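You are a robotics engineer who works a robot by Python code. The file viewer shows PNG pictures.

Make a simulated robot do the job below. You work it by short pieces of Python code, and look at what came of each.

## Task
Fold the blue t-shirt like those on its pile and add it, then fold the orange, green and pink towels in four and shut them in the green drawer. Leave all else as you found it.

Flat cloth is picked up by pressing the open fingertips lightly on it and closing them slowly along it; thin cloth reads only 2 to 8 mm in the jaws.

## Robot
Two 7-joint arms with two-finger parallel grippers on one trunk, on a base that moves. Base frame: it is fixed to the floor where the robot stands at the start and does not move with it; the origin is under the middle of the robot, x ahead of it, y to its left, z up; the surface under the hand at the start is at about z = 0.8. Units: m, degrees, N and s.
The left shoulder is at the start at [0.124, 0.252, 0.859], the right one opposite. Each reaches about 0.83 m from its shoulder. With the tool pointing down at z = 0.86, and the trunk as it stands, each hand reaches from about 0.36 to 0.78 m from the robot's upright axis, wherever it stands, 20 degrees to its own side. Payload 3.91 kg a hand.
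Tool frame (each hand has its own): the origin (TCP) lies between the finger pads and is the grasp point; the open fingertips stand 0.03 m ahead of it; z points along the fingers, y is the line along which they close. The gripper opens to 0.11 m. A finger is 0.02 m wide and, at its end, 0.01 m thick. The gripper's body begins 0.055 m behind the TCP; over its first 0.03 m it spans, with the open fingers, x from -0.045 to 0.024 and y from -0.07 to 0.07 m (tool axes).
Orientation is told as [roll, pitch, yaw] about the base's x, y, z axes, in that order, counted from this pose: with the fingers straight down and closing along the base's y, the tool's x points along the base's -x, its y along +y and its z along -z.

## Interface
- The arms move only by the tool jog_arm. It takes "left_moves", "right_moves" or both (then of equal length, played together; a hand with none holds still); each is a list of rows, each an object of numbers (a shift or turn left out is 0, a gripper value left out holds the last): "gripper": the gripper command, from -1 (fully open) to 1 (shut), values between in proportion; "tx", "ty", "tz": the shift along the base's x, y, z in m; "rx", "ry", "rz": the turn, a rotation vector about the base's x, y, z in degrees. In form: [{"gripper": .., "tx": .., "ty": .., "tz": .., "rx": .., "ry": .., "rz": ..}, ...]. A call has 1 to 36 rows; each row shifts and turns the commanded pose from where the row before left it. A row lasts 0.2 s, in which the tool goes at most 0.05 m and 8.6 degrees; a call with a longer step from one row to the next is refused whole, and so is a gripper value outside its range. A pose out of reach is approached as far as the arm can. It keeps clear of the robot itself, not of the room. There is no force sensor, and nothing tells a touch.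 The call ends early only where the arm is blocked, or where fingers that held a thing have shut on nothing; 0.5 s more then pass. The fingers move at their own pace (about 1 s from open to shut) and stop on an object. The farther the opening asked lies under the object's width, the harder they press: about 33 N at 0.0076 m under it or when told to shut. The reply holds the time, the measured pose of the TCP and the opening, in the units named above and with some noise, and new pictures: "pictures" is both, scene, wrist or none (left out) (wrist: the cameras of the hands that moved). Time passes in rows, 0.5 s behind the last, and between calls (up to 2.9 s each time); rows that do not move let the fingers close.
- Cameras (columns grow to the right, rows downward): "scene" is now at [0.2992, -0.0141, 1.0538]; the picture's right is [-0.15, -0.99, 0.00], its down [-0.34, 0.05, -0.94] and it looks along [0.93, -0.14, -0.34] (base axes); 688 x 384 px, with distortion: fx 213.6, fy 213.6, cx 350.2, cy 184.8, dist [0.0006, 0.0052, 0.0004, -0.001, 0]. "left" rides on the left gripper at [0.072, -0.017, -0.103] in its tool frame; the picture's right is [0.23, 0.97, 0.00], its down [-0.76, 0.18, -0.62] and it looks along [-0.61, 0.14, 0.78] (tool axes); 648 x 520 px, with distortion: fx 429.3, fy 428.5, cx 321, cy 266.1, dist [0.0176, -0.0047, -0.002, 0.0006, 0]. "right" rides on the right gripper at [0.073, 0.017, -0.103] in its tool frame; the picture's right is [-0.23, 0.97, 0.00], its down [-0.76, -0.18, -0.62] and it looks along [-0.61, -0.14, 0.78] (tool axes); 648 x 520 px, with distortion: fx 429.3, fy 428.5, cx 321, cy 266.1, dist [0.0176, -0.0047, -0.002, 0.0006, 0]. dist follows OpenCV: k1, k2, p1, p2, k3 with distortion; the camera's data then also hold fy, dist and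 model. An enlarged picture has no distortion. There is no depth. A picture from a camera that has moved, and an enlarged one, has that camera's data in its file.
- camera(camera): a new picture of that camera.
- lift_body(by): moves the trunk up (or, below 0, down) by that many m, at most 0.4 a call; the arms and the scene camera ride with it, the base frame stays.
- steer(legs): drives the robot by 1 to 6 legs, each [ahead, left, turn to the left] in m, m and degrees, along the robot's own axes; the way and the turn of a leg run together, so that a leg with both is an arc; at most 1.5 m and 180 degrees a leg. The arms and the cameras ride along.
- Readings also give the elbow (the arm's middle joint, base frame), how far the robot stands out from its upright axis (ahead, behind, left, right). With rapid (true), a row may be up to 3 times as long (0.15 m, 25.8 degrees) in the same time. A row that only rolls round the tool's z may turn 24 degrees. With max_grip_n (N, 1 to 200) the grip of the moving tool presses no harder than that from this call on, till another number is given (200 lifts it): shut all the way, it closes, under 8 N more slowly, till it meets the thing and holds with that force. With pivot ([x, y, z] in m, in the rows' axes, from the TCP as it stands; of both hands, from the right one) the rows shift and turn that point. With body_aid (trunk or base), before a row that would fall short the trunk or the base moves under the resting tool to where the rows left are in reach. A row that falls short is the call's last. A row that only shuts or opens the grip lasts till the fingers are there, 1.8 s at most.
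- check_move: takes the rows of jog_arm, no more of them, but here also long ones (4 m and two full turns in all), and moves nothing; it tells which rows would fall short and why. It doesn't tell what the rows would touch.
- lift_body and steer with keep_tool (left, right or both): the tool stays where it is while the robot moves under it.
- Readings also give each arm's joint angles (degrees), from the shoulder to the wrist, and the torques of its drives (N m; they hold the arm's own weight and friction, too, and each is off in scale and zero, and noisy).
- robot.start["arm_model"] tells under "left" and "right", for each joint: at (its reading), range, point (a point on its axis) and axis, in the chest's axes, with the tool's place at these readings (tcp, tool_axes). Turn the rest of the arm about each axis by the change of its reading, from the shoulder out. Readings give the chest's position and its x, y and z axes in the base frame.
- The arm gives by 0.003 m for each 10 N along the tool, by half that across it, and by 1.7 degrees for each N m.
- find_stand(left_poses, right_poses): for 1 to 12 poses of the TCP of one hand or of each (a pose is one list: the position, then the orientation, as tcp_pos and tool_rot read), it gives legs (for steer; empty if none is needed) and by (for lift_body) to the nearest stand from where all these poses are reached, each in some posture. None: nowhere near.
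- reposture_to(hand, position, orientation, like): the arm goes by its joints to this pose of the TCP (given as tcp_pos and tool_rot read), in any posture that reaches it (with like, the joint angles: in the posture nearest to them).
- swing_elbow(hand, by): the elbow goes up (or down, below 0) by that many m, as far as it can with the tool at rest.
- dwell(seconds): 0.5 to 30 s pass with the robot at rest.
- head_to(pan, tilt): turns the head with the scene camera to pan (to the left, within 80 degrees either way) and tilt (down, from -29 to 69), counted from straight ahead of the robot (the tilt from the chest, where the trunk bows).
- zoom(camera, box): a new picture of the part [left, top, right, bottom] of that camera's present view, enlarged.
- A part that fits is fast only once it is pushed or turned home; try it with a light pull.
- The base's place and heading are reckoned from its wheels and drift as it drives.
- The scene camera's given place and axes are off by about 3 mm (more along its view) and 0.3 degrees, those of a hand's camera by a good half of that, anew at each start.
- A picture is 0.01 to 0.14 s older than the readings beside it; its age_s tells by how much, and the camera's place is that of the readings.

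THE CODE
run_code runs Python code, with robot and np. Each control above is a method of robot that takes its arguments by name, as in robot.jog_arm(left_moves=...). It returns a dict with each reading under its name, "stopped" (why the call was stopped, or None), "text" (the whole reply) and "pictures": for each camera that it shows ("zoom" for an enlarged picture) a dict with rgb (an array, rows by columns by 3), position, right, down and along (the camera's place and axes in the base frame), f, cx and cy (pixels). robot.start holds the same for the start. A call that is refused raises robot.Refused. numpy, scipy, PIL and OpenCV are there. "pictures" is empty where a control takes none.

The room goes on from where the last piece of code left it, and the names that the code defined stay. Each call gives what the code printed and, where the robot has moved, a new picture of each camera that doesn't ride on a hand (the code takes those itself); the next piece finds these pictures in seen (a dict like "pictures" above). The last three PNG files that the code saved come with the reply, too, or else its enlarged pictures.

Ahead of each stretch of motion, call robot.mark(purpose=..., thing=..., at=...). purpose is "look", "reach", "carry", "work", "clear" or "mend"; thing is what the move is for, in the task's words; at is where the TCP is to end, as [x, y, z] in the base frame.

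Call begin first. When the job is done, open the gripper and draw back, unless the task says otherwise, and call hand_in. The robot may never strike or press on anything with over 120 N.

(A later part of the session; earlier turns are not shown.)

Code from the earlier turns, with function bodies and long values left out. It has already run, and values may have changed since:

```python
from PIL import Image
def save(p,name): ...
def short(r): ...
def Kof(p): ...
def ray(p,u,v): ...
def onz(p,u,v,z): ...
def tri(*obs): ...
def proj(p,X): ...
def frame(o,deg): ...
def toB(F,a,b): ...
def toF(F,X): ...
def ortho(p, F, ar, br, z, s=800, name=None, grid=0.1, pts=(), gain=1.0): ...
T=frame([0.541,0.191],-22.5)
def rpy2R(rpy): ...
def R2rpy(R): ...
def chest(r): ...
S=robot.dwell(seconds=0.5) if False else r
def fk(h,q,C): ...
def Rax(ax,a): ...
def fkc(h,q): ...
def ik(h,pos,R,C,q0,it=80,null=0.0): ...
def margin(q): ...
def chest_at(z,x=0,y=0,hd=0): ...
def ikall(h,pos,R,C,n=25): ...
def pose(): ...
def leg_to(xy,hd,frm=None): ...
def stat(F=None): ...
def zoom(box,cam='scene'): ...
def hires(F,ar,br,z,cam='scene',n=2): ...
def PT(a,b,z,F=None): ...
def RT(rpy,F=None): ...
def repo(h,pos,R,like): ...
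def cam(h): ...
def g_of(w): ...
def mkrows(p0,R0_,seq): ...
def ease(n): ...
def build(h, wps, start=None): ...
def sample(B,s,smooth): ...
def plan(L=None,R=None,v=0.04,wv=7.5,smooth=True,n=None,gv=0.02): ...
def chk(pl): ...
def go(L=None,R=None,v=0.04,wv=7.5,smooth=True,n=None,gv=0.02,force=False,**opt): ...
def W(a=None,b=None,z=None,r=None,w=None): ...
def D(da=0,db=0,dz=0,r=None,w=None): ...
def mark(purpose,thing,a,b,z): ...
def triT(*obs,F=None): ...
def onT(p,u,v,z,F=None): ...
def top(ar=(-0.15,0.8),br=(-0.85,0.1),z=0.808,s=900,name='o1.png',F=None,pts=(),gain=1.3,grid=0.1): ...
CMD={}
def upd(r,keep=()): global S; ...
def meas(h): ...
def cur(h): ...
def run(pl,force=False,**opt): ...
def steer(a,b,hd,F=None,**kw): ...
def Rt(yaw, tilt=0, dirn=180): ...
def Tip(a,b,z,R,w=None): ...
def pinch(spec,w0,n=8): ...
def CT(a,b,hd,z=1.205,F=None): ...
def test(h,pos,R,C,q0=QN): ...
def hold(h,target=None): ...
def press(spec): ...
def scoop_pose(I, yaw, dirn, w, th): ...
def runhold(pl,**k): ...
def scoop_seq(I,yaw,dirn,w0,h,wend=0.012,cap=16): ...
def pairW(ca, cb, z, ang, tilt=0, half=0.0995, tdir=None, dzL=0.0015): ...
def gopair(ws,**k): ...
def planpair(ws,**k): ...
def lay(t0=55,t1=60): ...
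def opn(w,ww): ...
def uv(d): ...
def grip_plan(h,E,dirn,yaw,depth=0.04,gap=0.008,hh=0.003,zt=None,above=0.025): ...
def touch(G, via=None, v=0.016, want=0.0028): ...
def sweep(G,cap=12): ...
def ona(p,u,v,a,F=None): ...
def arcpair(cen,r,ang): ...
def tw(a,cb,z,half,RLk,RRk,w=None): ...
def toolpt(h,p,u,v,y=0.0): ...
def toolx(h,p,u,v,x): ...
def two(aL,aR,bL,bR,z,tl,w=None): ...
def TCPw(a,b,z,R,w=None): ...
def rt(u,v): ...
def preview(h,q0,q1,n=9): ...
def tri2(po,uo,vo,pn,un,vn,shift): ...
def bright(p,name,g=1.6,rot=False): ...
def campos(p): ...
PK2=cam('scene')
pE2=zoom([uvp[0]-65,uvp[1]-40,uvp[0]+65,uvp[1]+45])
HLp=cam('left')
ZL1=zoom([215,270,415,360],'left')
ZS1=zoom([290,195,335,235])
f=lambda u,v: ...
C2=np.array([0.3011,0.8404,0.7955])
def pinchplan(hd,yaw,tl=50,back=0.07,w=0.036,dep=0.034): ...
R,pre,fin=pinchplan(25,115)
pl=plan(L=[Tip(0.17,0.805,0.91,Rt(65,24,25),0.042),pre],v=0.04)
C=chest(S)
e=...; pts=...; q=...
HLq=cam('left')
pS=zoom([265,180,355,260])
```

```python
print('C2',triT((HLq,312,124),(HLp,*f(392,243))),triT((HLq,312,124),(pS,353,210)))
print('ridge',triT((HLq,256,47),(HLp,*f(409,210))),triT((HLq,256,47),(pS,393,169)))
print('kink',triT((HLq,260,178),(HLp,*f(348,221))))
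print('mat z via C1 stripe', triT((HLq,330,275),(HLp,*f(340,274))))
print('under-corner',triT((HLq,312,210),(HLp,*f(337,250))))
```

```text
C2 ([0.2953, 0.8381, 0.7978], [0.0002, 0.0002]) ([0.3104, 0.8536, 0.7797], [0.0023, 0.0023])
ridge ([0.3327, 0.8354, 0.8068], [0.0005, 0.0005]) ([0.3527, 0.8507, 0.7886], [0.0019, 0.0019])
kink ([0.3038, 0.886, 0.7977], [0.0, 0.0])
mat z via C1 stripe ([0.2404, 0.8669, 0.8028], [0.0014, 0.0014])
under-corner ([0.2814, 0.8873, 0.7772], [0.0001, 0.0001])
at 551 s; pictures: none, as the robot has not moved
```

```python
go(L=[Tip(0.285,0.844,0.801,R),Tip(0.319,0.860,0.799,R)],v=0.014);stat()
HLr=cam('left');bright(HLr,'l.png',1.3)
pS=zoom([275,185,345,245]);bright(pS,'z.png',1.2)
```

```text
left rows 6 err mm [ 0.6 -0.6  0.6] tq [12.52, 5.26, 5.49, 5.69]
t 553.3 base [-0.123  0.389] 21.4 chest z 1.2037 out [0.6, 0.28, 0.54, 0.56] stopped None
  left [0.2988, 0.8497, 0.8189] [-50.    0.2 114.8] w 0.0364 q [46, 42, -49, 102, 5, -57, 150] elb z 0.9699
  right [0.282, 0.3111, 1.2198] [-0.1  0.1 21.7] w 0.0417 q [138, 51, -82, 120, 121, -106, 74] elb z 1.308
at 553 s; pictures: scene, l.png, z.png
```

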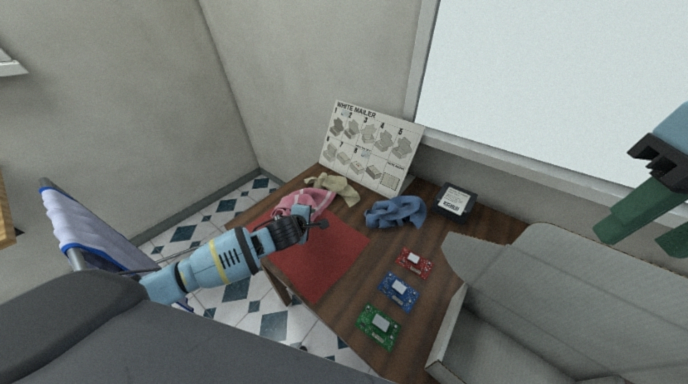

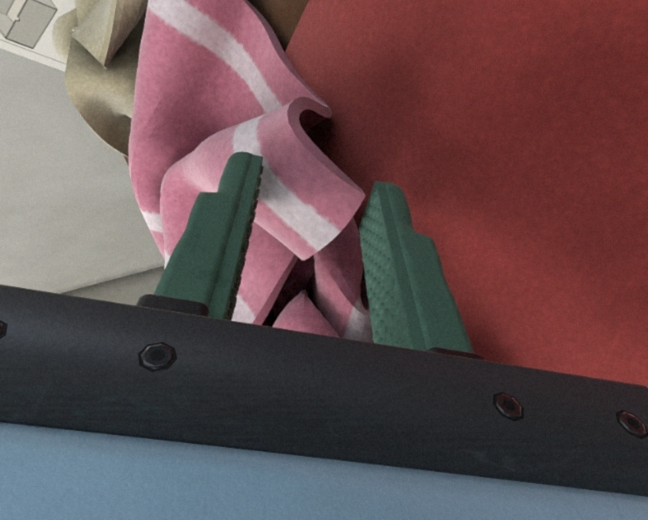

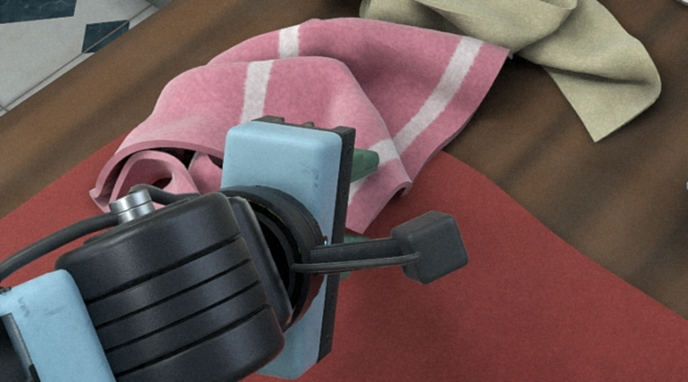

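```python
print(triT((HLq,312,124),(HLr,364,195)))
go(L=[Tip(0.323,0.862,0.802,R,0.016),Tip(0.324,0.8625,0.803,R,0.0)],gv=0.01,smooth=False);stat()
HLr=cam('left');bright(HLr,'l.png',1.3)
pS=zoom([275,185,345,245]);bright(pS,'z.png',1.2)
```

```text
([0.3225, 0.8739, 0.7613], [0.0014, 0.0014])
left rows 5 err mm [-0.9  0.7 -0.7] tq [13.23, 4.74, 5.45, 5.3]
t 559.8 base [-0.123  0.389] 21.4 chest z 1.2037 out [0.6, 0.28, 0.54, 0.56] stopped None
  left [0.3023, 0.8535, 0.8216] [-49.8  -0.3 115.2] w 0.0055 q [47, 42, -48, 101, 6, -57, 149] elb z 0.9699
  right [0.282, 0.3111, 1.2199] [-0.1  0.1 21.7] w 0.0417 q [138, 51, -82, 120, 121, -106, 74] elb z 1.308
at 560 s; pictures: scene, l.png, z.png
```

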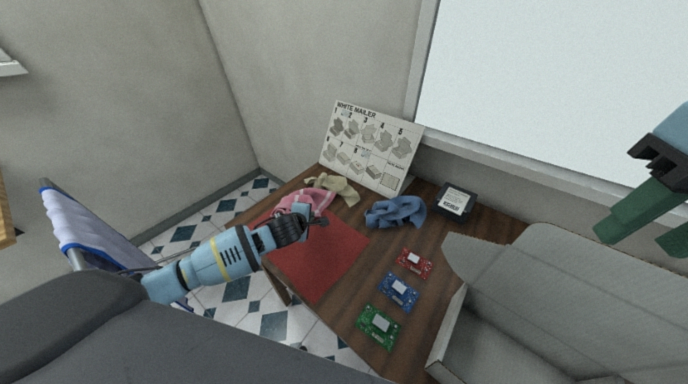

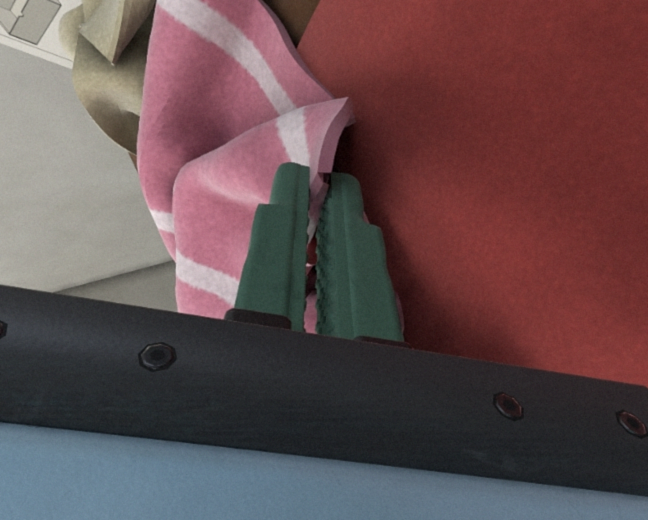

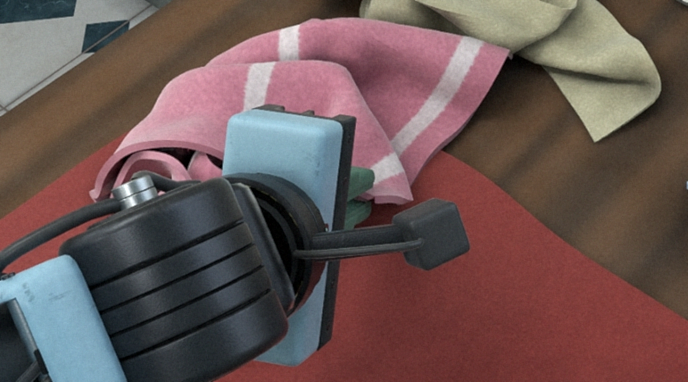

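```python
mark('carry','pink towel',0.0,-0.3,1.42)
pl=plan(L=[Tip(0.326,0.878,0.87,Rt(113,50,25)),Tip(0.325,0.90,0.97,Rt(108,52,28)),Tip(0.318,0.912,1.10,Rt(100,55,32))],v=0.028)
print(chk(pl));run(pl);stat()
pS=zoom([220,110,420,270]);bright(pS,'z.png',1.2)
HLr=cam('left');bright(HLr,'l.png',1.3)
```

```text
every row is in reach
left rows 12 err mm [ 0.2 -0.5 -0.3] tq [15.45, 4.21, 6.83, 2.41]
t 562.6 base [-0.123  0.389] 21.4 chest z 1.2032 out [0.61, 0.28, 0.58, 0.56] stopped None
  left [0.2974, 0.8985, 1.1169] [-53.1 -17.8 108.6] w 0.0055 q [77, 52, -43, 118, 32, -87, 123] elb z 1.096
  right [0.2821, 0.311, 1.2198] [-0.1  0.1 21.7] w 0.0417 q [138, 51, -81, 120, 121, -107, 74] elb z 1.3081
at 563 s; pictures: scene, z.png, l.png
```

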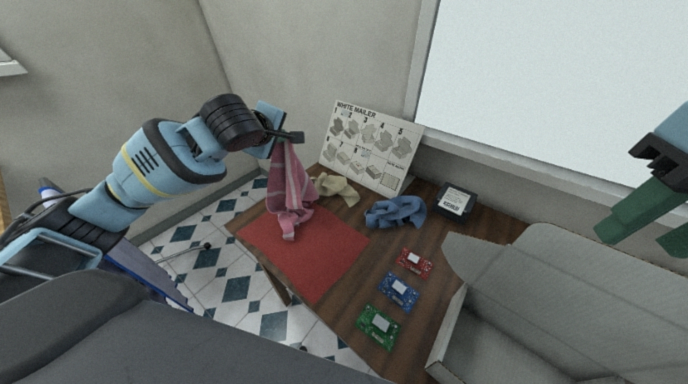

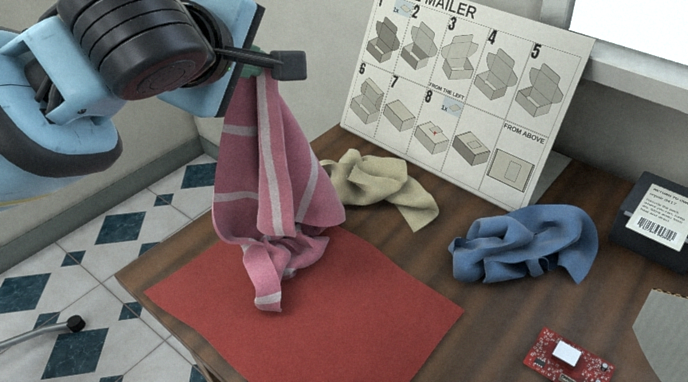

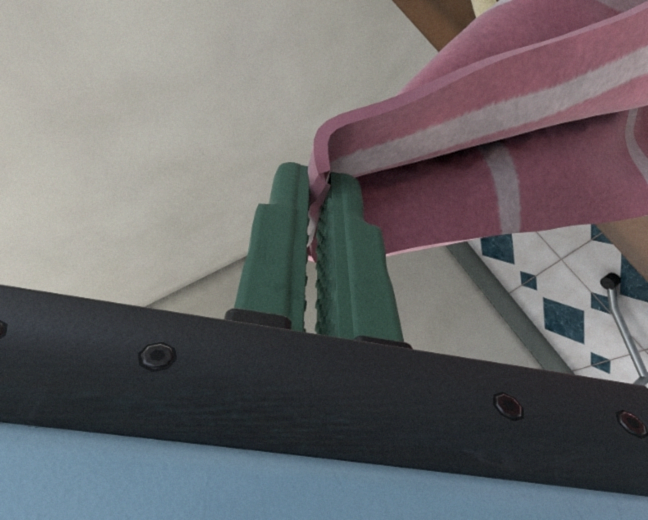

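```python
def rel(fw,lf):
    x=S['robot x, y, heading'];h=x[2]-T['deg'];o=toF(T,np.array(x[:2]));return o+uv(h)*fw+uv(h+90)*lf
e=rel(0.46,0.12);print(e)
ws=[Tip(0.305,0.905,1.25,Rt(85,55,35)),Tip(0.285,0.875,1.37,Rt(55,52,35)),Tip(0.265,0.78,1.41,Rt(0,42,25)),Tip(e[0],e[1],1.405,Rt(-62,32,12))]
pl=plan(L=ws,v=0.035,wv=8.0);print(len(pl['left'][1]),chk(pl))
C=chest(S);q=np.array(S['left_joint angles'])
for i,(P,Rr,w) in enumerate(pl['left'][1]):
    q,er=ik('left',P,Rr,C,q)
    if i%4==0 or i==len(pl['left'][1])-1: print(i,q.round(0),round(er,4))
```

```text
[0.261 0.669]
24 every row is in reach
0 [ 80.  52. -43. 117.  34. -89. 121.] 0.0
4 [ 101.   47.  -44.  111.   44. -104.  101.] 0.0
8 [ 123.   40.  -48.   99.   54. -114.   69.] 0.0
12 [ 134.   37.  -54.   94.   68. -115.   44.] 0.0003
16 [ 140.   33.  -60.   91.   81. -115.   21.] 0.0
20 [ 142.   28.  -60.   89.   88. -115.   -3.] 0.0003
23 [ 144.   24.  -62.   86.   93. -115.  -18.] 0.0003
at 565 s; pictures: scene
```

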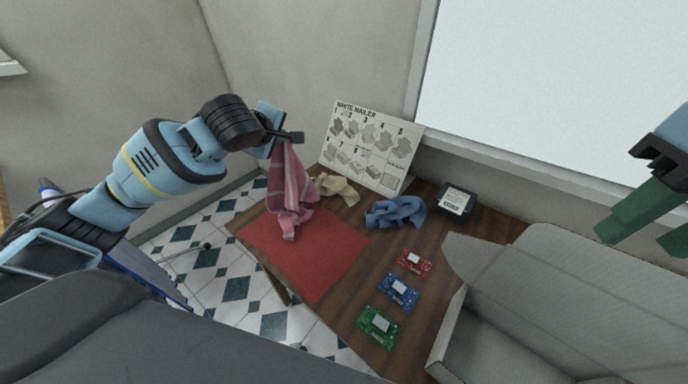

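```python
run(pl);stat()
pS=zoom([190,20,450,290]);bright(pS,'z.png',1.2)
```

```text
left rows 24 err mm [-0.   0.6  0.5] tq [14.97, -1.59, 4.52, -3.24]
t 570.0 base [-0.123  0.389] 21.4 chest z 1.2034 out [0.48, 0.28, 0.45, 0.56] stopped None
  left [0.2458, 0.6662, 1.4309] [ 31.   -8.7 -64.6] w 0.0053 q [150, 26, -71, 86, 99, -108, -19] elb z 1.4039
  right [0.2821, 0.311, 1.2198] [-0.1  0.1 21.7] w 0.0417 q [138, 51, -82, 120, 121, -106, 74] elb z 1.3101
at 570 s; pictures: scene, z.png
```

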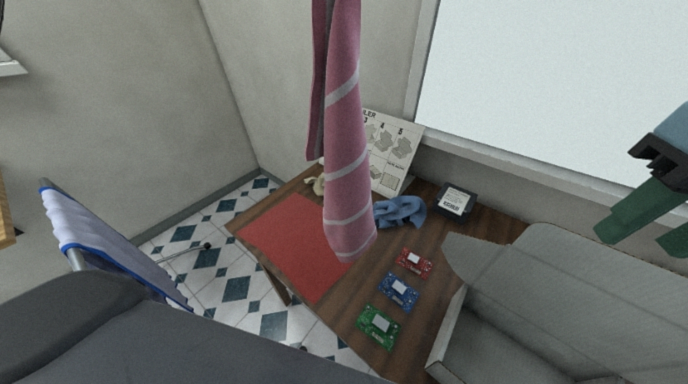

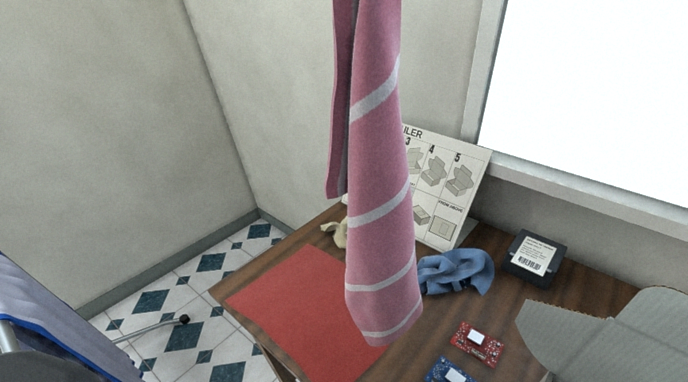

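```python
def legs_to(ps):
    x=list(S['robot x, y, heading']);keep=S['robot x, y, heading'];out=[]
    for a,b,hd in ps:
        P=toB(T,a,b);out.append(leg_to(P,T['deg']+hd));S['robot x, y, heading']=[float(P[0]),float(P[1]),T['deg']+hd]
    S['robot x, y, heading']=keep;return out
lg=legs_to([(-0.40,0.22,8),(-0.40,-0.41,0)]);print(lg)
```

```text
[[-0.3115, -0.0937, -13.4], [-0.044, -0.629, -8.0]]
at 570 s; pictures: none, as the robot has not moved
```

```python
r=upd(robot.steer(legs=lg));CMD.clear();stat();print(r['text'][-80:])
r=upd(robot.head_to(pan=0,tilt=35))
p=cam('scene');save(p,'s.png')
```

```text
t 581.2 base [-0.405 -0.393] -0.9 chest z 1.2035 out [0.48, 0.28, 0.45, 0.56] stopped None
  left [0.0452, -0.2753, 1.4312] [ 31.1  -8.8 -86.5] w 0.0053 q [150, 26, -71, 86, 99, -108, -19] elb z 1.4041
  right [-0.0547, -0.6183, 1.2198] [ 0.   0.1 -0.4] w 0.0417 q [138, 51, -82, 120, 121, -106, 74] elb z 1.31
0.3959, 0.9183, 0.0003], [0.3143, -0.1358, 0.9396]]
head pan, tilt: [15.0, 42.0]
at 583 s; pictures: scene, s.png
```

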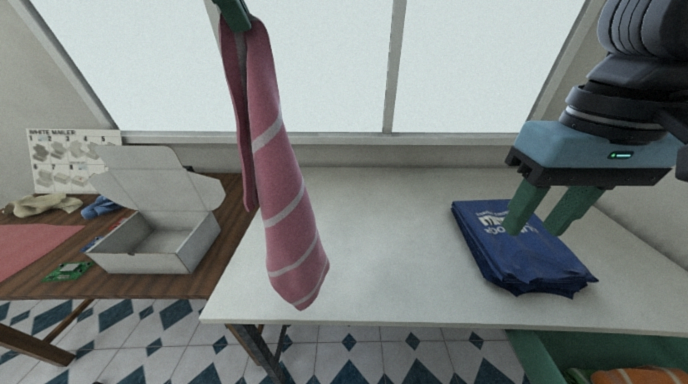

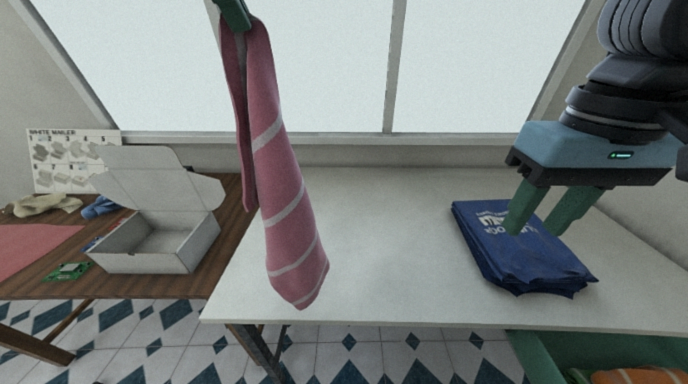

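```python
top((-0.1,0.55),(-1.15,0.1),0.803,700,'o.png',grid=0.1,gain=1.1)
zc=zoom([185,300,235,330]);bright(zc,'z1.png',1.1)
pS=zoom([210,180,390,320]);bright(pS,'z.png',1.2)
```

```text
at 585 s; pictures: o.png, z1.png, z.png
```

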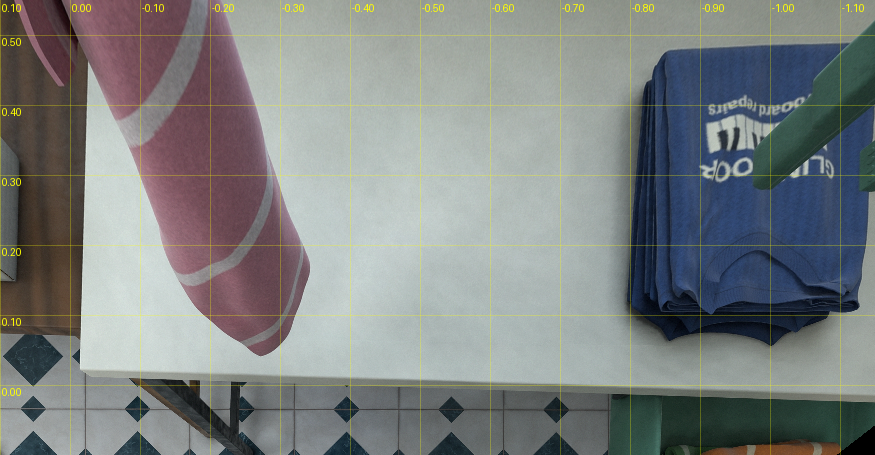

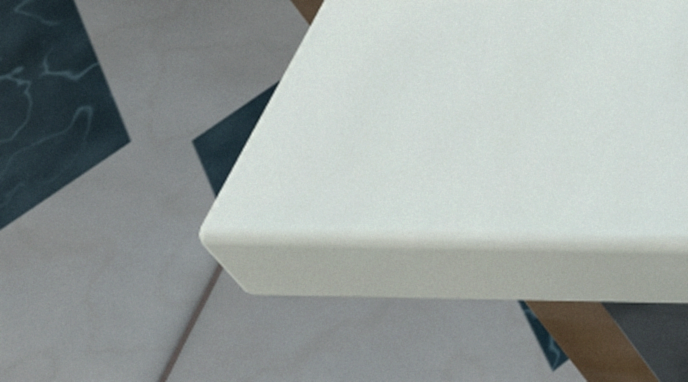

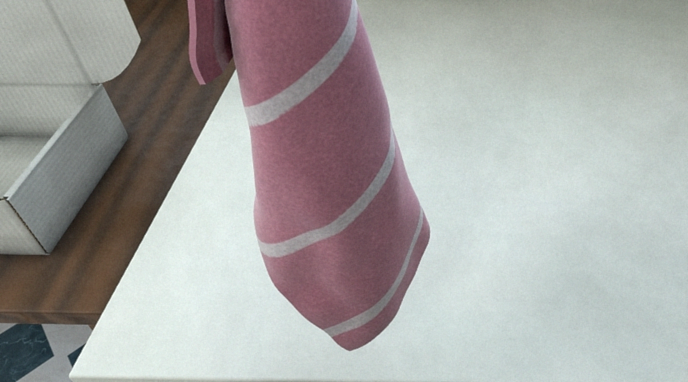

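```python
def fit_front(brange=(-0.1,-1.1),n=14):
    ps=hires(T,(-0.06,0.08),(min(brange),max(brange)),0.803)
    s=2000;raw=ortho(ps,T,(-0.06,0.08),(min(brange),max(brange)),0.803,s=s,grid=0,name='t.png')
    return raw
raw=fit_front();Image.fromarray(np.clip(raw*1.2,0,255).astype(np.uint8)).resize((1400,392)).save('o.png')
print(onT(zc,200,232,0.803),onT(zc,680,240,0.803),onT(zc,324,2,0.803))
HLs=cam('left');bright(HLs,'l.png',1.3)
```

```text
[ 0.024 -0.014] [ 0.021 -0.111] [ 0.069 -0.015]
at 585 s; pictures: t.png, o.png, l.png
```

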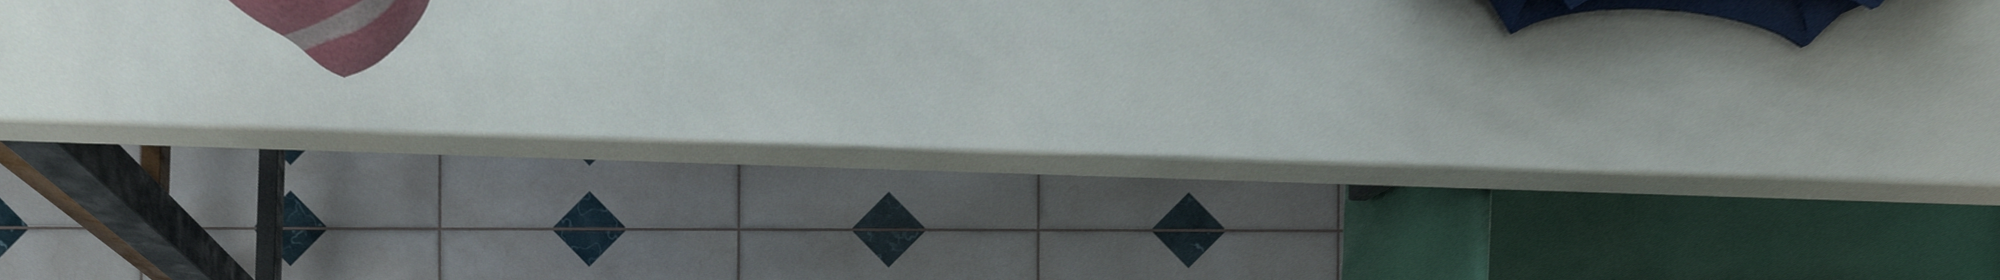

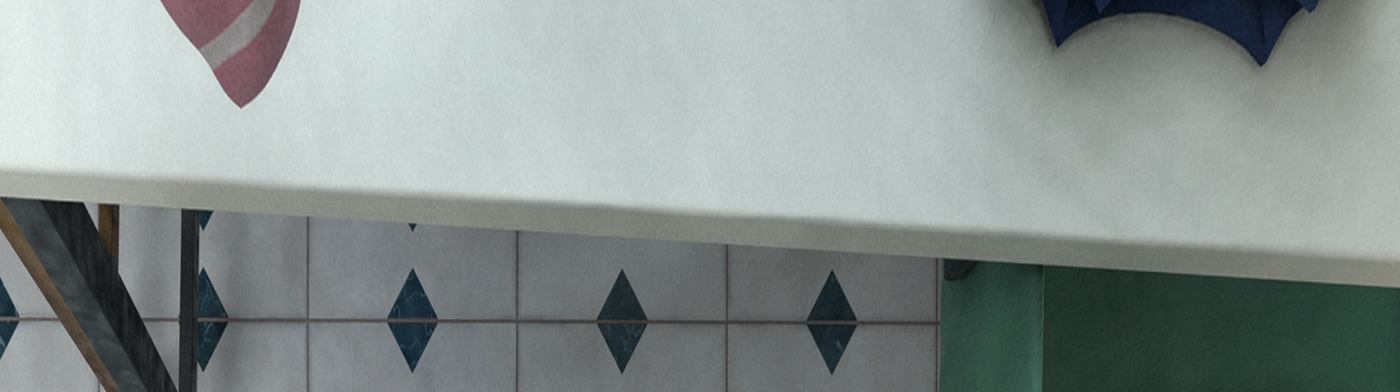

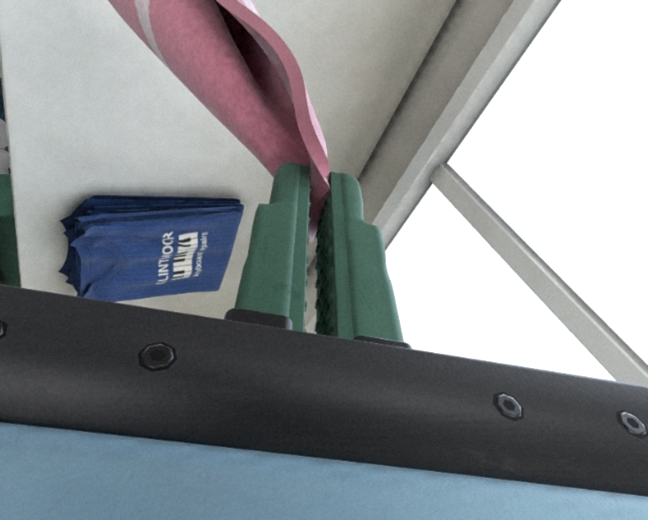

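```python
T_old=dict(T);Tn=frame(toB(T,0.0235,-0.011),T['deg']-1.86);T.update(Tn);stat()
Lw=[Tip(0.02,-0.29,1.405,Rt(-135,30,0)),Tip(0.0,-0.31,1.405,Rt(-190,28,-5))]
for hd,tp in ((75,(-0.04,-0.50,0.975)),(60,(-0.07,-0.48,0.975)),(90,(0.0,-0.52,0.975))):
    Rw=[Tip(-0.06,-0.59,1.08,Rt(hd/2,42,hd*0.8),0.04),Tip(*tp,Rt(hd,85,hd),0.04)]
    pl=plan(L=Lw,R=Rw,v=0.035,wv=7.5);print(hd,len(pl['left'][1]),chk(pl))
    C=chest(S);q=np.array(S['right_joint angles'])
    for P,Rr,w in pl['right'][1]: q,er=ik('right',P,Rr,C,q)
    pp,RR,pts=fk('right',q,C);print(q.round(0),round(er,4),[np.r_[toF(T,x),x[2]].round(2).tolist() for x in pts[3:]])
```

```text
t 582.5 base [-0.416 -0.396] 1.0 chest z 1.2035 out [0.48, 0.28, 0.45, 0.56] stopped None
  left [0.03, -0.263, 1.4312] [ 31.1  -8.8 -84.6] w 0.0053 q [150, 26, -71, 86, 99, -108, -19] elb z 1.4041
  right [-0.0587, -0.6091, 1.2199] [-0.1  0.1  1.5] w 0.0417 q [138, 51, -82, 120, 121, -106, 74] elb z 1.31
75 16 left hand would fall short: row 11, 12, 13, 14, 15, 16 (row 11: the arm would meet the robot's body; short by 0.002 m and 3.0 degrees; the last pose is in reach with the trunk moved by 0.05 m; with body_aid the robot looks for a place from which the rows are in reach)
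right hand would fall short: row 7, 8, 9, 10, 11, 12, 13, 14 (row 7: joint 4 at its end (1 is at the shoulder); short by 0.005 m and 2.0 degrees; another posture of the arm reaches the last pose; with body_aid the robot looks for a place from which the rows are in reach)
[  46.   69.  -59.  127.  164.  -20. -111.] 0.0003 [[-0.28, -0.95, 1.07], [-0.21, -0.88, 1.04], [-0.1, -0.71, 0.99], [-0.08, -0.66, 0.99]]
60 16 left hand would fall short: row 12, 13, 14, 15, 16 (row 12: the arm would meet the robot's body; short by 0.004 m and 7.0 degrees; the last pose is in reach with the trunk moved by 0.05 m; with body_aid the robot looks for a place from which the rows are in reach)
right hand would fall short: row 6, 7, 8, 9, 10, 11, 12, 13, 14, 15, 16 (row 6: joint 4 at its end (1 is at the shoulder); short by 0.009 m and 3.0 degrees; another posture of the arm reaches the last pose; with body_aid the robot looks for a place from which the rows are in reach)
[ 65.  71. -93. 140. -76. -20. 123.] 0.0 [[-0.26, -0.95, 1.1], [-0.22, -0.87, 1.05], [-0.18, -0.67, 0.99], [-0.15, -0.62, 0.99]]
90 17 left hand would fall short: row 12, 13, 14, 15, 16, 17 (row 12: the arm would meet the robot's body; short by 0.003 m and 6.0 degrees; the last pose is in reach with the trunk moved by 0.05 m; with body_aid the robot looks for a place from which the rows are in reach)
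[  68.   64.  -73.  108.  164.  -45. -106.] 0.0003 [[-0.23, -0.93, 1.09], [-0.14, -0.88, 1.05], [-0.0, -0.74, 0.99], [-0.0, -0.68, 0.99]]
at 585 s; pictures: scene
```

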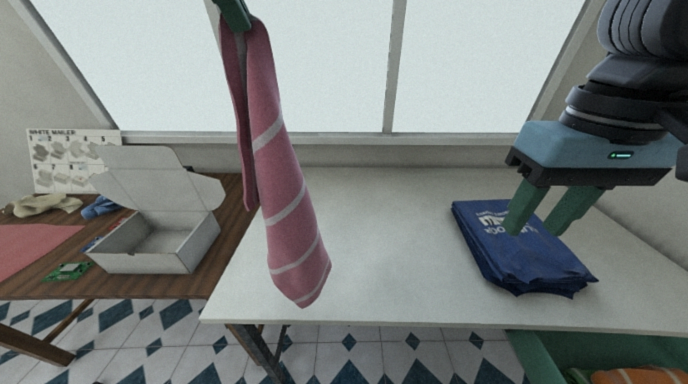

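```python
for e,tl,yw in (((0.10,-0.29),30,-185),((0.12,-0.30),32,-215),((0.12,-0.33),32,-225)):
    Lw=[Tip((e[0]+0.045)/2,-0.275,1.405,Rt((yw-85)/2,31,5)),Tip(e[0],e[1],1.405,Rt(yw,tl,0))]
    pl=plan(L=Lw,v=0.035,wv=7.5);print(e,yw,len(pl['left'][1]),chk(pl))
Lw=[Tip(0.075,-0.275,1.405,Rt(-135,31,5)),Tip(0.10,-0.29,1.405,Rt(-185,30,0))]
mark('work','pink towel',0.10,-0.29,1.43)
go(L=Lw,v=0.035,wv=7.5)
upd(robot.dwell(seconds=2.0));stat()
p=cam('scene');uvp=proj(p,PT(0.10,-0.29,0.97)[None])[0]
pS=zoom([uvp[0]-100,uvp[1]-60,uvp[0]+100,uvp[1]+70]);bright(pS,'z.png',1.2)
```

```text
(0.1, -0.29) -185 15 every row is in reach
(0.12, -0.3) -215 19 every row is in reach
(0.12, -0.33) -225 21 every row is in reach
left rows 15 err mm [ 0.1 -0.3  0.1] tq [16.0, 0.66, 4.7, -2.09]
t 590.5 base [-0.416 -0.396] 1.0 chest z 1.2031 out [0.53, 0.28, 0.4, 0.56] stopped None
  left [0.085, -0.2901, 1.4308] [ -2.9  30.1 174.5] w 0.0052 q [150, 16, -75, 70, 93, -109, -130] elb z 1.4108
  right [-0.0587, -0.6092, 1.2199] [-0.1  0.1  1.5] w 0.0417 q [139, 51, -82, 120, 121, -106, 74] elb z 1.31
at 591 s; pictures: scene, z.png
```

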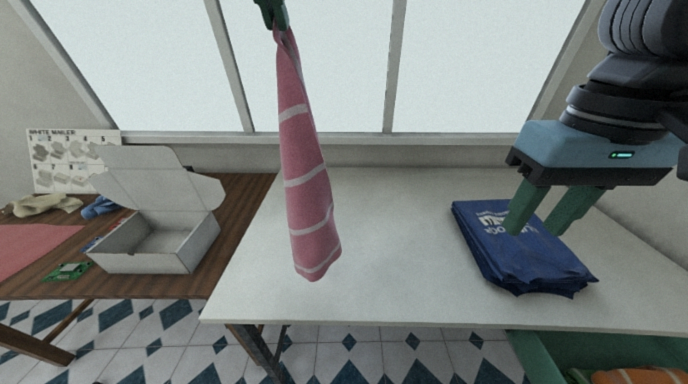

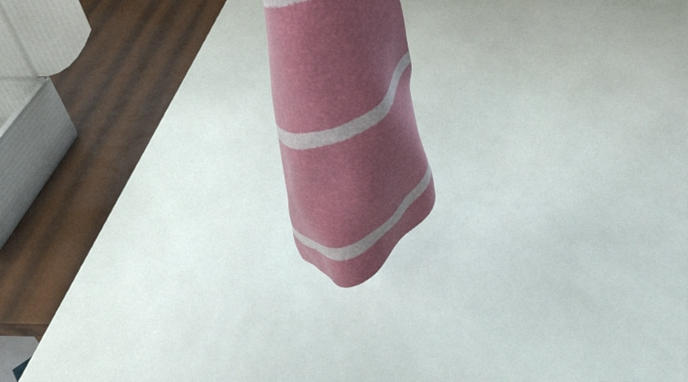

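```python
HLs=cam('left');bright(HLs,'l.png',1.3);print(campos(HLs))
print(proj(HLs,np.array([PT(0.10,-0.29,0.93),PT(0.15,-0.29,0.93),PT(0.10,-0.24,0.93)])))
```

```text
[ 0.096 -0.279  1.556]
[[297.549 199.836]
 [301.738 164.5  ]
 [262.717 195.287]]
at 594 s; pictures: l.png
```

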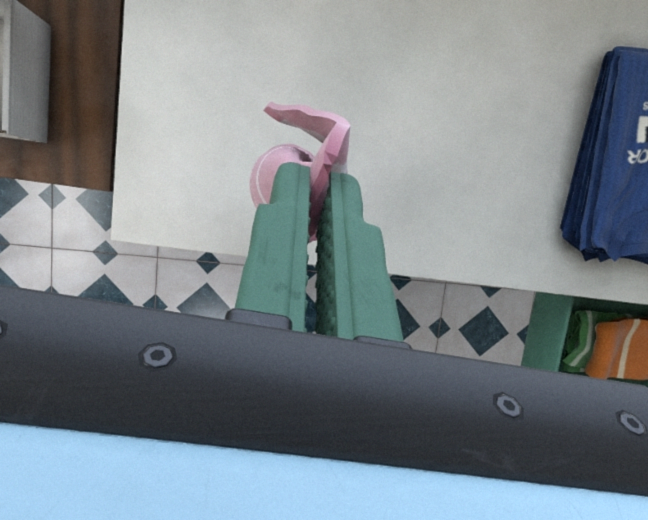

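```python
zz=zoom([220,80,390,260],'left');bright(zz,'z.png',1.1)
for u,v in ((255,180),(290,148),(265,108)): print([onT(HLs,u,v,z) for z in (0.9,1.13)])
```

```text
[array([ 0.121, -0.225]), array([ 0.112, -0.243])]
[array([ 0.174, -0.271]), array([ 0.147, -0.273])]
[array([ 0.225, -0.228]), array([ 0.18 , -0.246])]
at 595 s; pictures: z.png
```

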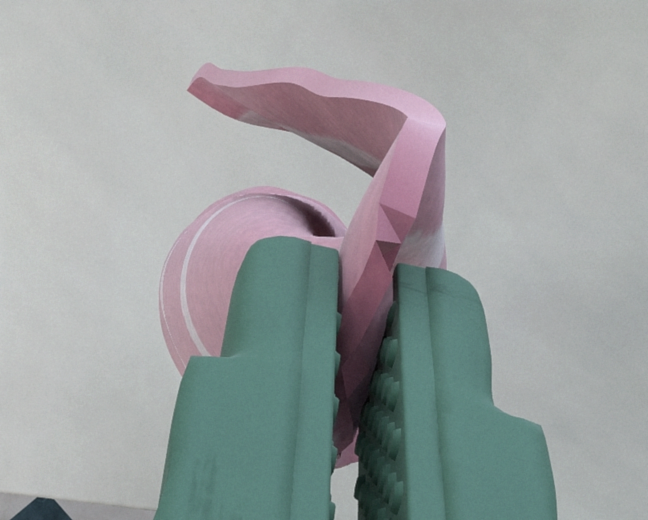

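```python
Lw=[Tip(0.13,-0.295,1.405,Rt(-95,32,0)),Tip(0.16,-0.30,1.405,Rt(-5,34,0))]
for hd,tp,mid in ((30,(0.03,-0.40,0.975),(0.03,-0.52,1.08)),(15,(0.02,-0.36,0.975),(0.04,-0.50,1.08)),(45,(0.05,-0.43,0.975),(0.04,-0.53,1.08))):
    Rw=[Tip(*mid,Rt(hd/2,42,hd*0.5),0.04),Tip(*tp,Rt(hd,82,hd),0.04)]
    pl=plan(L=Lw,R=Rw,v=0.035,wv=8);print(hd,len(pl['left'][1]),chk(pl))
    C=chest(S);q=np.array(S['right_joint angles'])
    for P,Rr,w in pl['right'][1]: q,er=ik('right',P,Rr,C,q)
    pp,RR,pts=fk('right',q,C);print(q.round(0),round(er,4),[np.r_[toF(T,x),x[2]].round(2).tolist() for x in pts[[1,3,5]]])
```

```text
30 24 every row is in reach
[  91.   33. -114.  133.  -30.  -77.  101.] 0.0 [[-0.36, -0.65, 1.2], [-0.09, -0.8, 1.09], [-0.16, -0.51, 1.01]]
15 24 every row is in reach
[ 103.    5. -125.  126.  -10. -109.  118.] 0.0 [[-0.36, -0.65, 1.2], [-0.03, -0.65, 1.14], [-0.19, -0.42, 1.01]]
45 24 every row is in reach
[ 75.  51. -91. 129. -32. -37.  91.] 0.0 [[-0.36, -0.65, 1.2], [-0.17, -0.88, 1.06], [-0.1, -0.58, 1.01]]
at 595 s; pictures: scene
```

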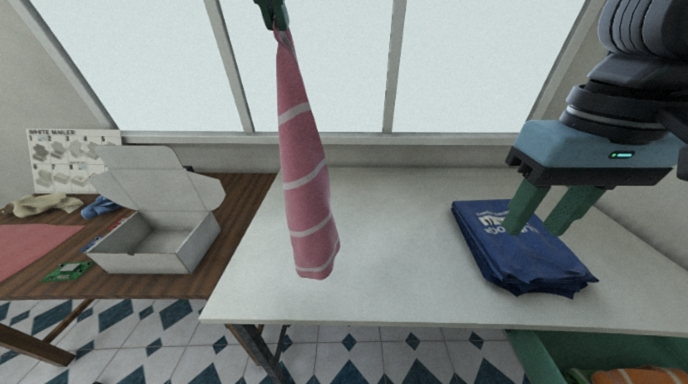

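```python
zz=zoom([220,80,390,260],'left');bright(zz,'z1.png',1.1)
pS=zoom([uvp[0]-100,uvp[1]-60,uvp[0]+100,uvp[1]+70]);bright(pS,'z.png',1.2)
```

```text
at 595 s; pictures: z1.png, z.png
```

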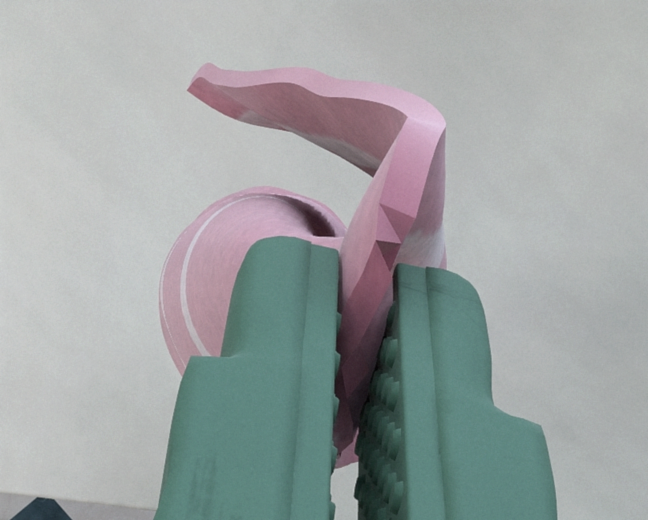

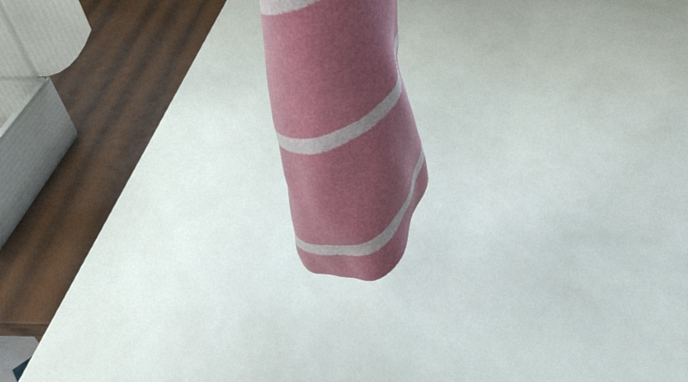

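```python
hd=32
Rw=[Tip(0.03,-0.52,1.08,Rt(hd/2,42,hd*0.5),0.04),Tip(0.03,-0.405,0.97,Rt(hd,82,hd),0.04)]
mark('reach','pink towel',0.12,-0.30,0.96)
go(L=Lw,R=Rw,v=0.035,wv=8)
upd(robot.dwell(seconds=3.0));stat()
```

```text
NOT RUN: right hand would fall short: row 16 (row 16: joint 4 at its end (1 is at the shoulder); short by 0.007 m and 2.0 degrees; another posture of the arm reaches the last pose; with body_aid the robot looks for a place from which the rows are in reach)
Traceback (most recent call last):
  File "code216", line 4, in <module>
    go(L=Lw,R=Rw,v=0.035,wv=8)
    ~~^^^^^^^^^^^^^^^^^^^^^^^^
  File "code19", line 68, in go
    return run(plan(L,R,v,wv,smooth,n,gv),force,**opt)
  File "code26", line 12, in run
    print('NOT RUN:',t);raise RuntimeError('short')
                        ^^^^^^^^^^^^^^^^^^^^^^^^^^^
RuntimeError: short
at 595 s; pictures: scene
```

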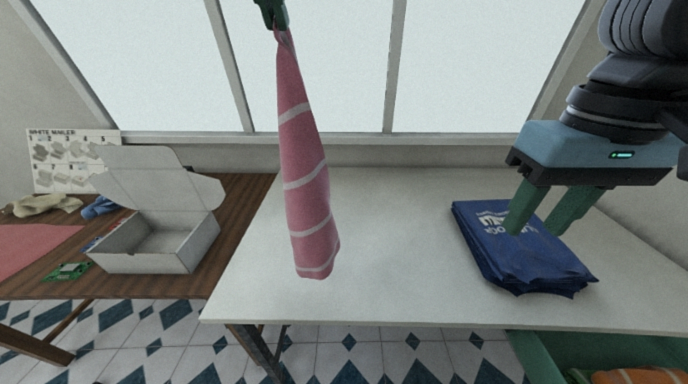

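```python
p=cam('scene');uvp=proj(p,PT(0.16,-0.30,0.97)[None])[0]
pS=zoom([uvp[0]-90,uvp[1]-60,uvp[0]+90,uvp[1]+60]);bright(pS,'z.png',1.2)
HRa=cam('right');bright(HRa,'r.png',1.4,True)
```

```text
at 595 s; pictures: z.png, r.png
```

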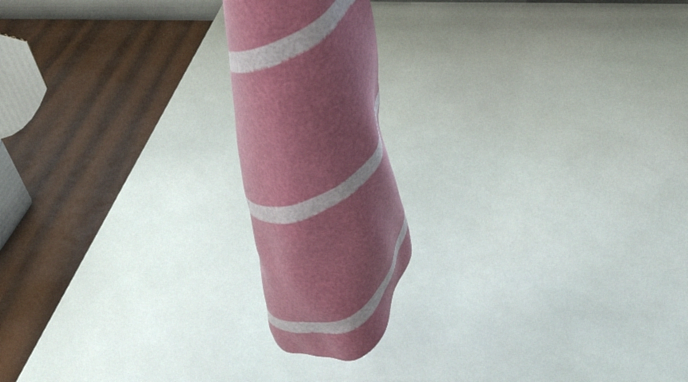

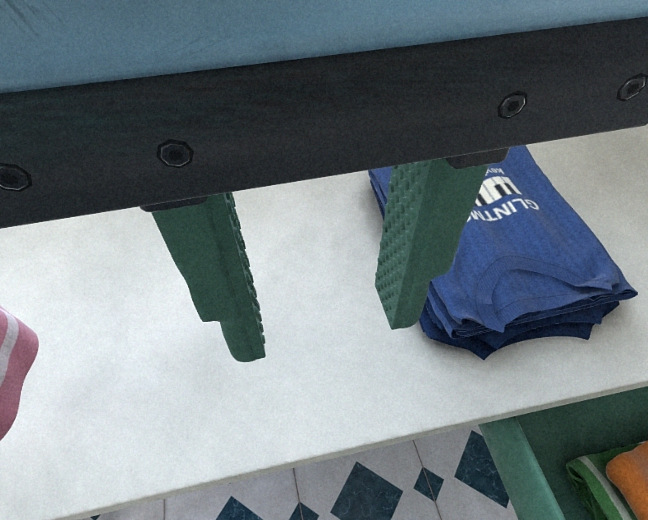

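```python
hd=30
Rw=[Tip(0.05,-0.52,1.07,Rt(hd/2,42,hd*0.5),0.04),Tip(0.035,-0.40,0.97,Rt(hd,82,hd),0.04)]
go(L=Lw,R=Rw,v=0.035,wv=8)
upd(robot.dwell(seconds=3.0));stat()
```

```text
left rows 24 err mm [-1.   0.2  0.8] tq [16.99, 1.44, 4.2, -1.68]
right rows 24 err mm [-0.6  0.3 -0.4] tq [17.01, -0.47, 8.24, 4.46]
t 603.7 base [-0.416 -0.396] 1.0 chest z 1.204 out [0.59, 0.28, 0.37, 0.49] stopped None
  left [0.1426, -0.2994, 1.4304] [  3.8 -34.   -6.6] w 0.0052 q [148, 11, -79, 59, 88, -102, 41] elb z 1.4079
  right [0.0089, -0.4145, 0.9741] [  0.2 -82.1  29.8] w 0.0417 q [88, 34, -112, 131, -31, -75, 100] elb z 1.0781
at 604 s; pictures: scene
```

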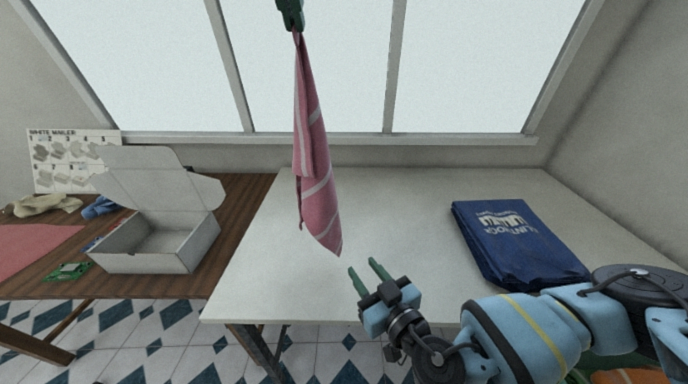

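```python
p=cam('scene')
pS=zoom([260,160,390,275]);bright(pS,'z.png',1.2)
HRa=cam('right');bright(HRa,'r.png',1.4,True);print(campos(HRa))
```

```text
[-0.097 -0.456  0.917]
at 604 s; pictures: z.png, r.png
```

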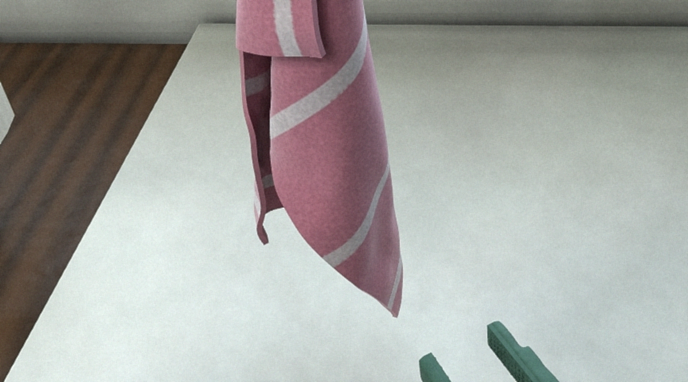

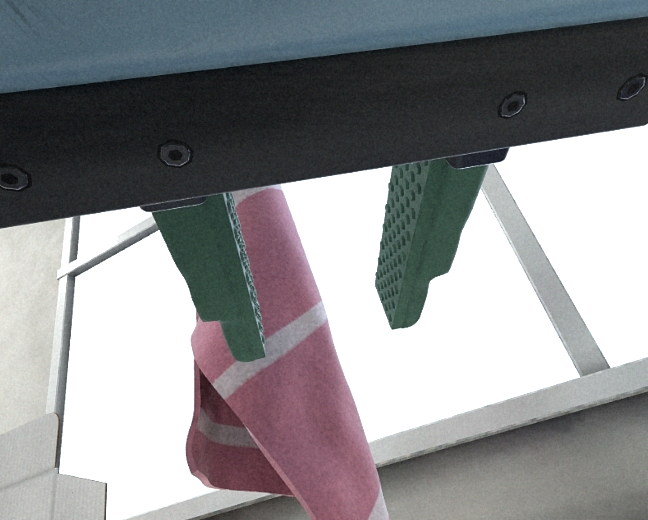

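```python
ZR=zoom([330,0,480,200],'right');bright(ZR,'z1.png',1.8,True)
ZS=zoom([285,185,345,245]);bright(ZS,'z2.png',1.5)
HLs=cam('left');zz=zoom([200,0,460,260],'left');bright(zz,'z3.png',1.1)
```

```text
at 604 s; pictures: z1.png, z2.png, z3.png
```

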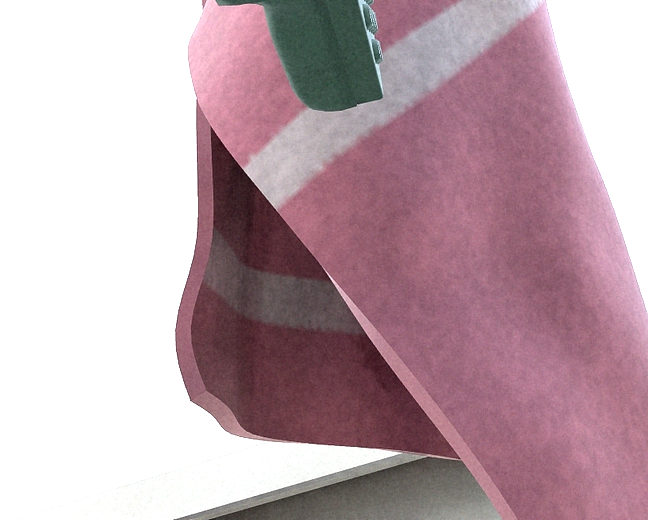

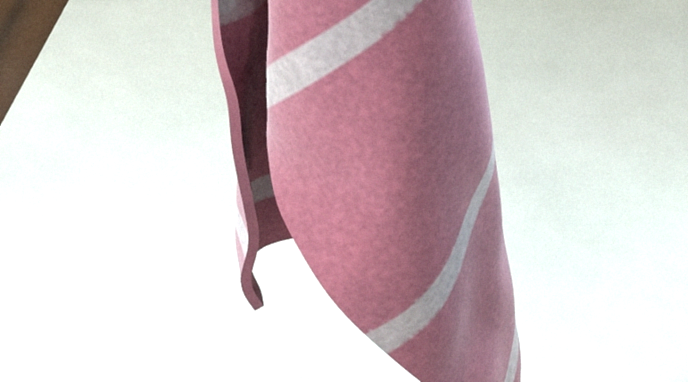

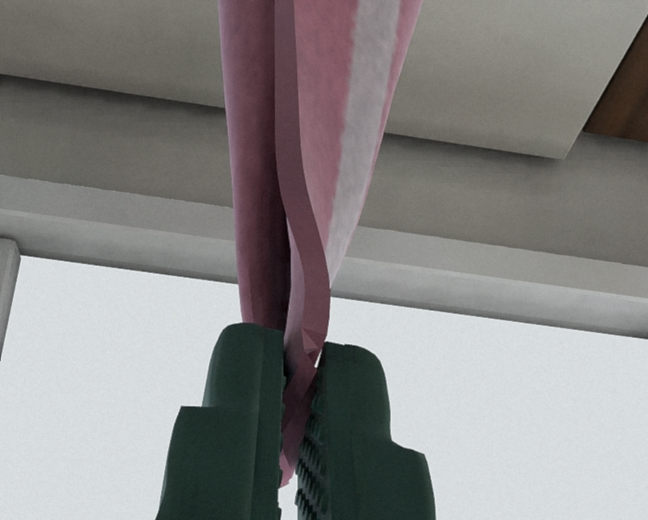

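```python
print('C1',triT((ZS,258,307),(ZR,*f(195,397))))
print('stripe edge',triT((ZS,249,238),(ZR,*f(203,257))))
print('bend',triT((ZS,256,252),(ZR,*f(247,436))))
print('near sheet edge at stripe',triT((ZS,375,342),(ZR,*f(263,190))))
print('near sheet edge up',triT((ZS,290,235),(ZR,*f(197,95))))
print('C4',[onT(pS,398,317,z) for z in (0.85,0.87)])
ZS2=zoom([285,185,345,245]);bright(ZS2,'z2.png',1.5)
```

```text
C1 ([0.1403, -0.2486, 0.9573], [0.0083, 0.0083])
stripe edge ([0.1474, -0.2477, 0.991], [0.0081, 0.0081])
bend ([0.1759, -0.2369, 0.9504], [0.0114, 0.0114])
near sheet edge at stripe ([0.1, -0.306, 0.9854], [0.0069, 0.0069])
near sheet edge up ([0.1197, -0.2736, 1.0215], [0.0075, 0.0075])
C4 [array([ 0.159, -0.358]), array([ 0.144, -0.359])]
at 604 s; pictures: z2.png
```

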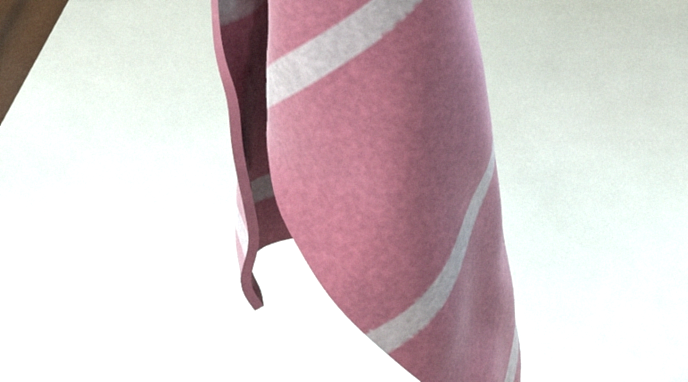

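```python
hd=16;Rh=Rt(hd,85,hd)
g=np.array([0.140,-0.247]);pre=g-uv(hd)*0.055
pl=plan(R=[Tip(0.05,-0.32,0.97,Rt(22,84,22),0.036),Tip(pre[0],pre[1],0.972,Rh,0.036)],v=0.03);print(chk(pl))
fin=g+uv(hd)*0.03
print(chk(plan(R=[Tip(pre[0],pre[1],0.972,Rh,0.036),Tip(fin[0],fin[1],0.975,Rh,0.036)])))
run(pl);stat()
HRb=cam('right');bright(HRb,'r.png',1.4,True)
ZS=zoom([275,185,345,255]);bright(ZS,'z2.png',1.4)
```

```text
every row is in reach
every row is in reach
right rows 7 err mm [ 0.5  0.3 -0.1] tq [18.24, -2.44, 8.85, 4.61]
t 606.0 base [-0.416 -0.396] 1.0 chest z 1.2031 out [0.59, 0.28, 0.36, 0.31] stopped None
  left [0.1424, -0.2996, 1.4305] [  3.8 -34.   -6.6] w 0.0052 q [149, 11, -79, 58, 88, -102, 41] elb z 1.4079
  right [0.0589, -0.2701, 0.9745] [ -1.7 -84.9  17.8] w 0.0357 q [83, 2, -102, 101, -25, -88, 96] elb z 1.0371
at 606 s; pictures: scene, r.png, z2.png
```

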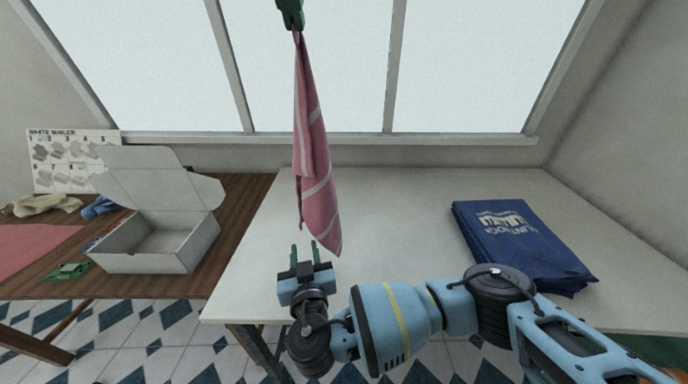

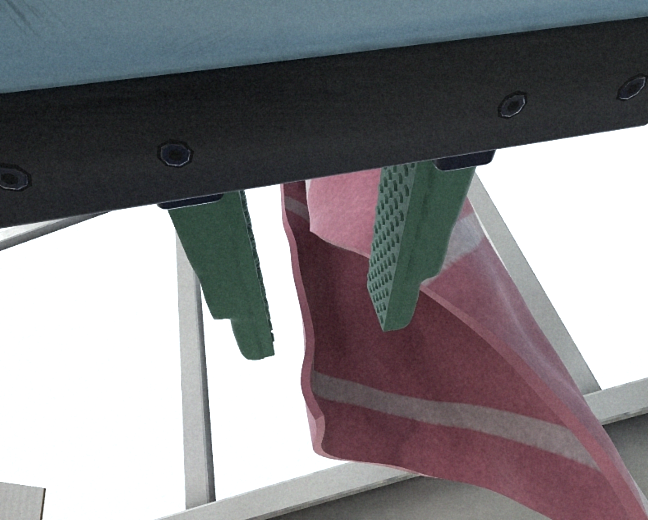

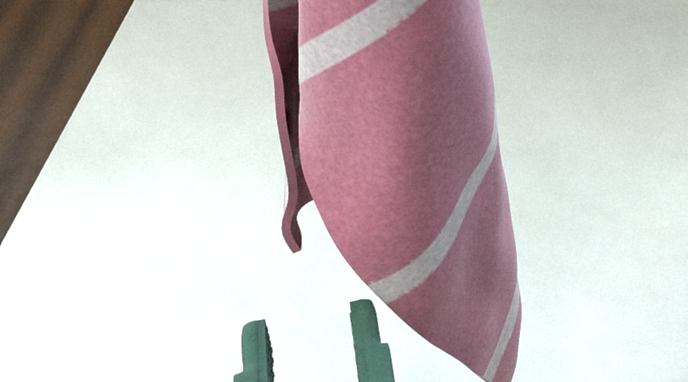

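```python
HRb=cam('right');ZRb=zoom([290,40,380,170],'right');bright(ZRb,'z1.png',2.0,True)
ZS=zoom([275,185,345,255]);bright(ZS,'z2.png',1.4)
```

```text
at 607 s; pictures: z1.png, z2.png
```

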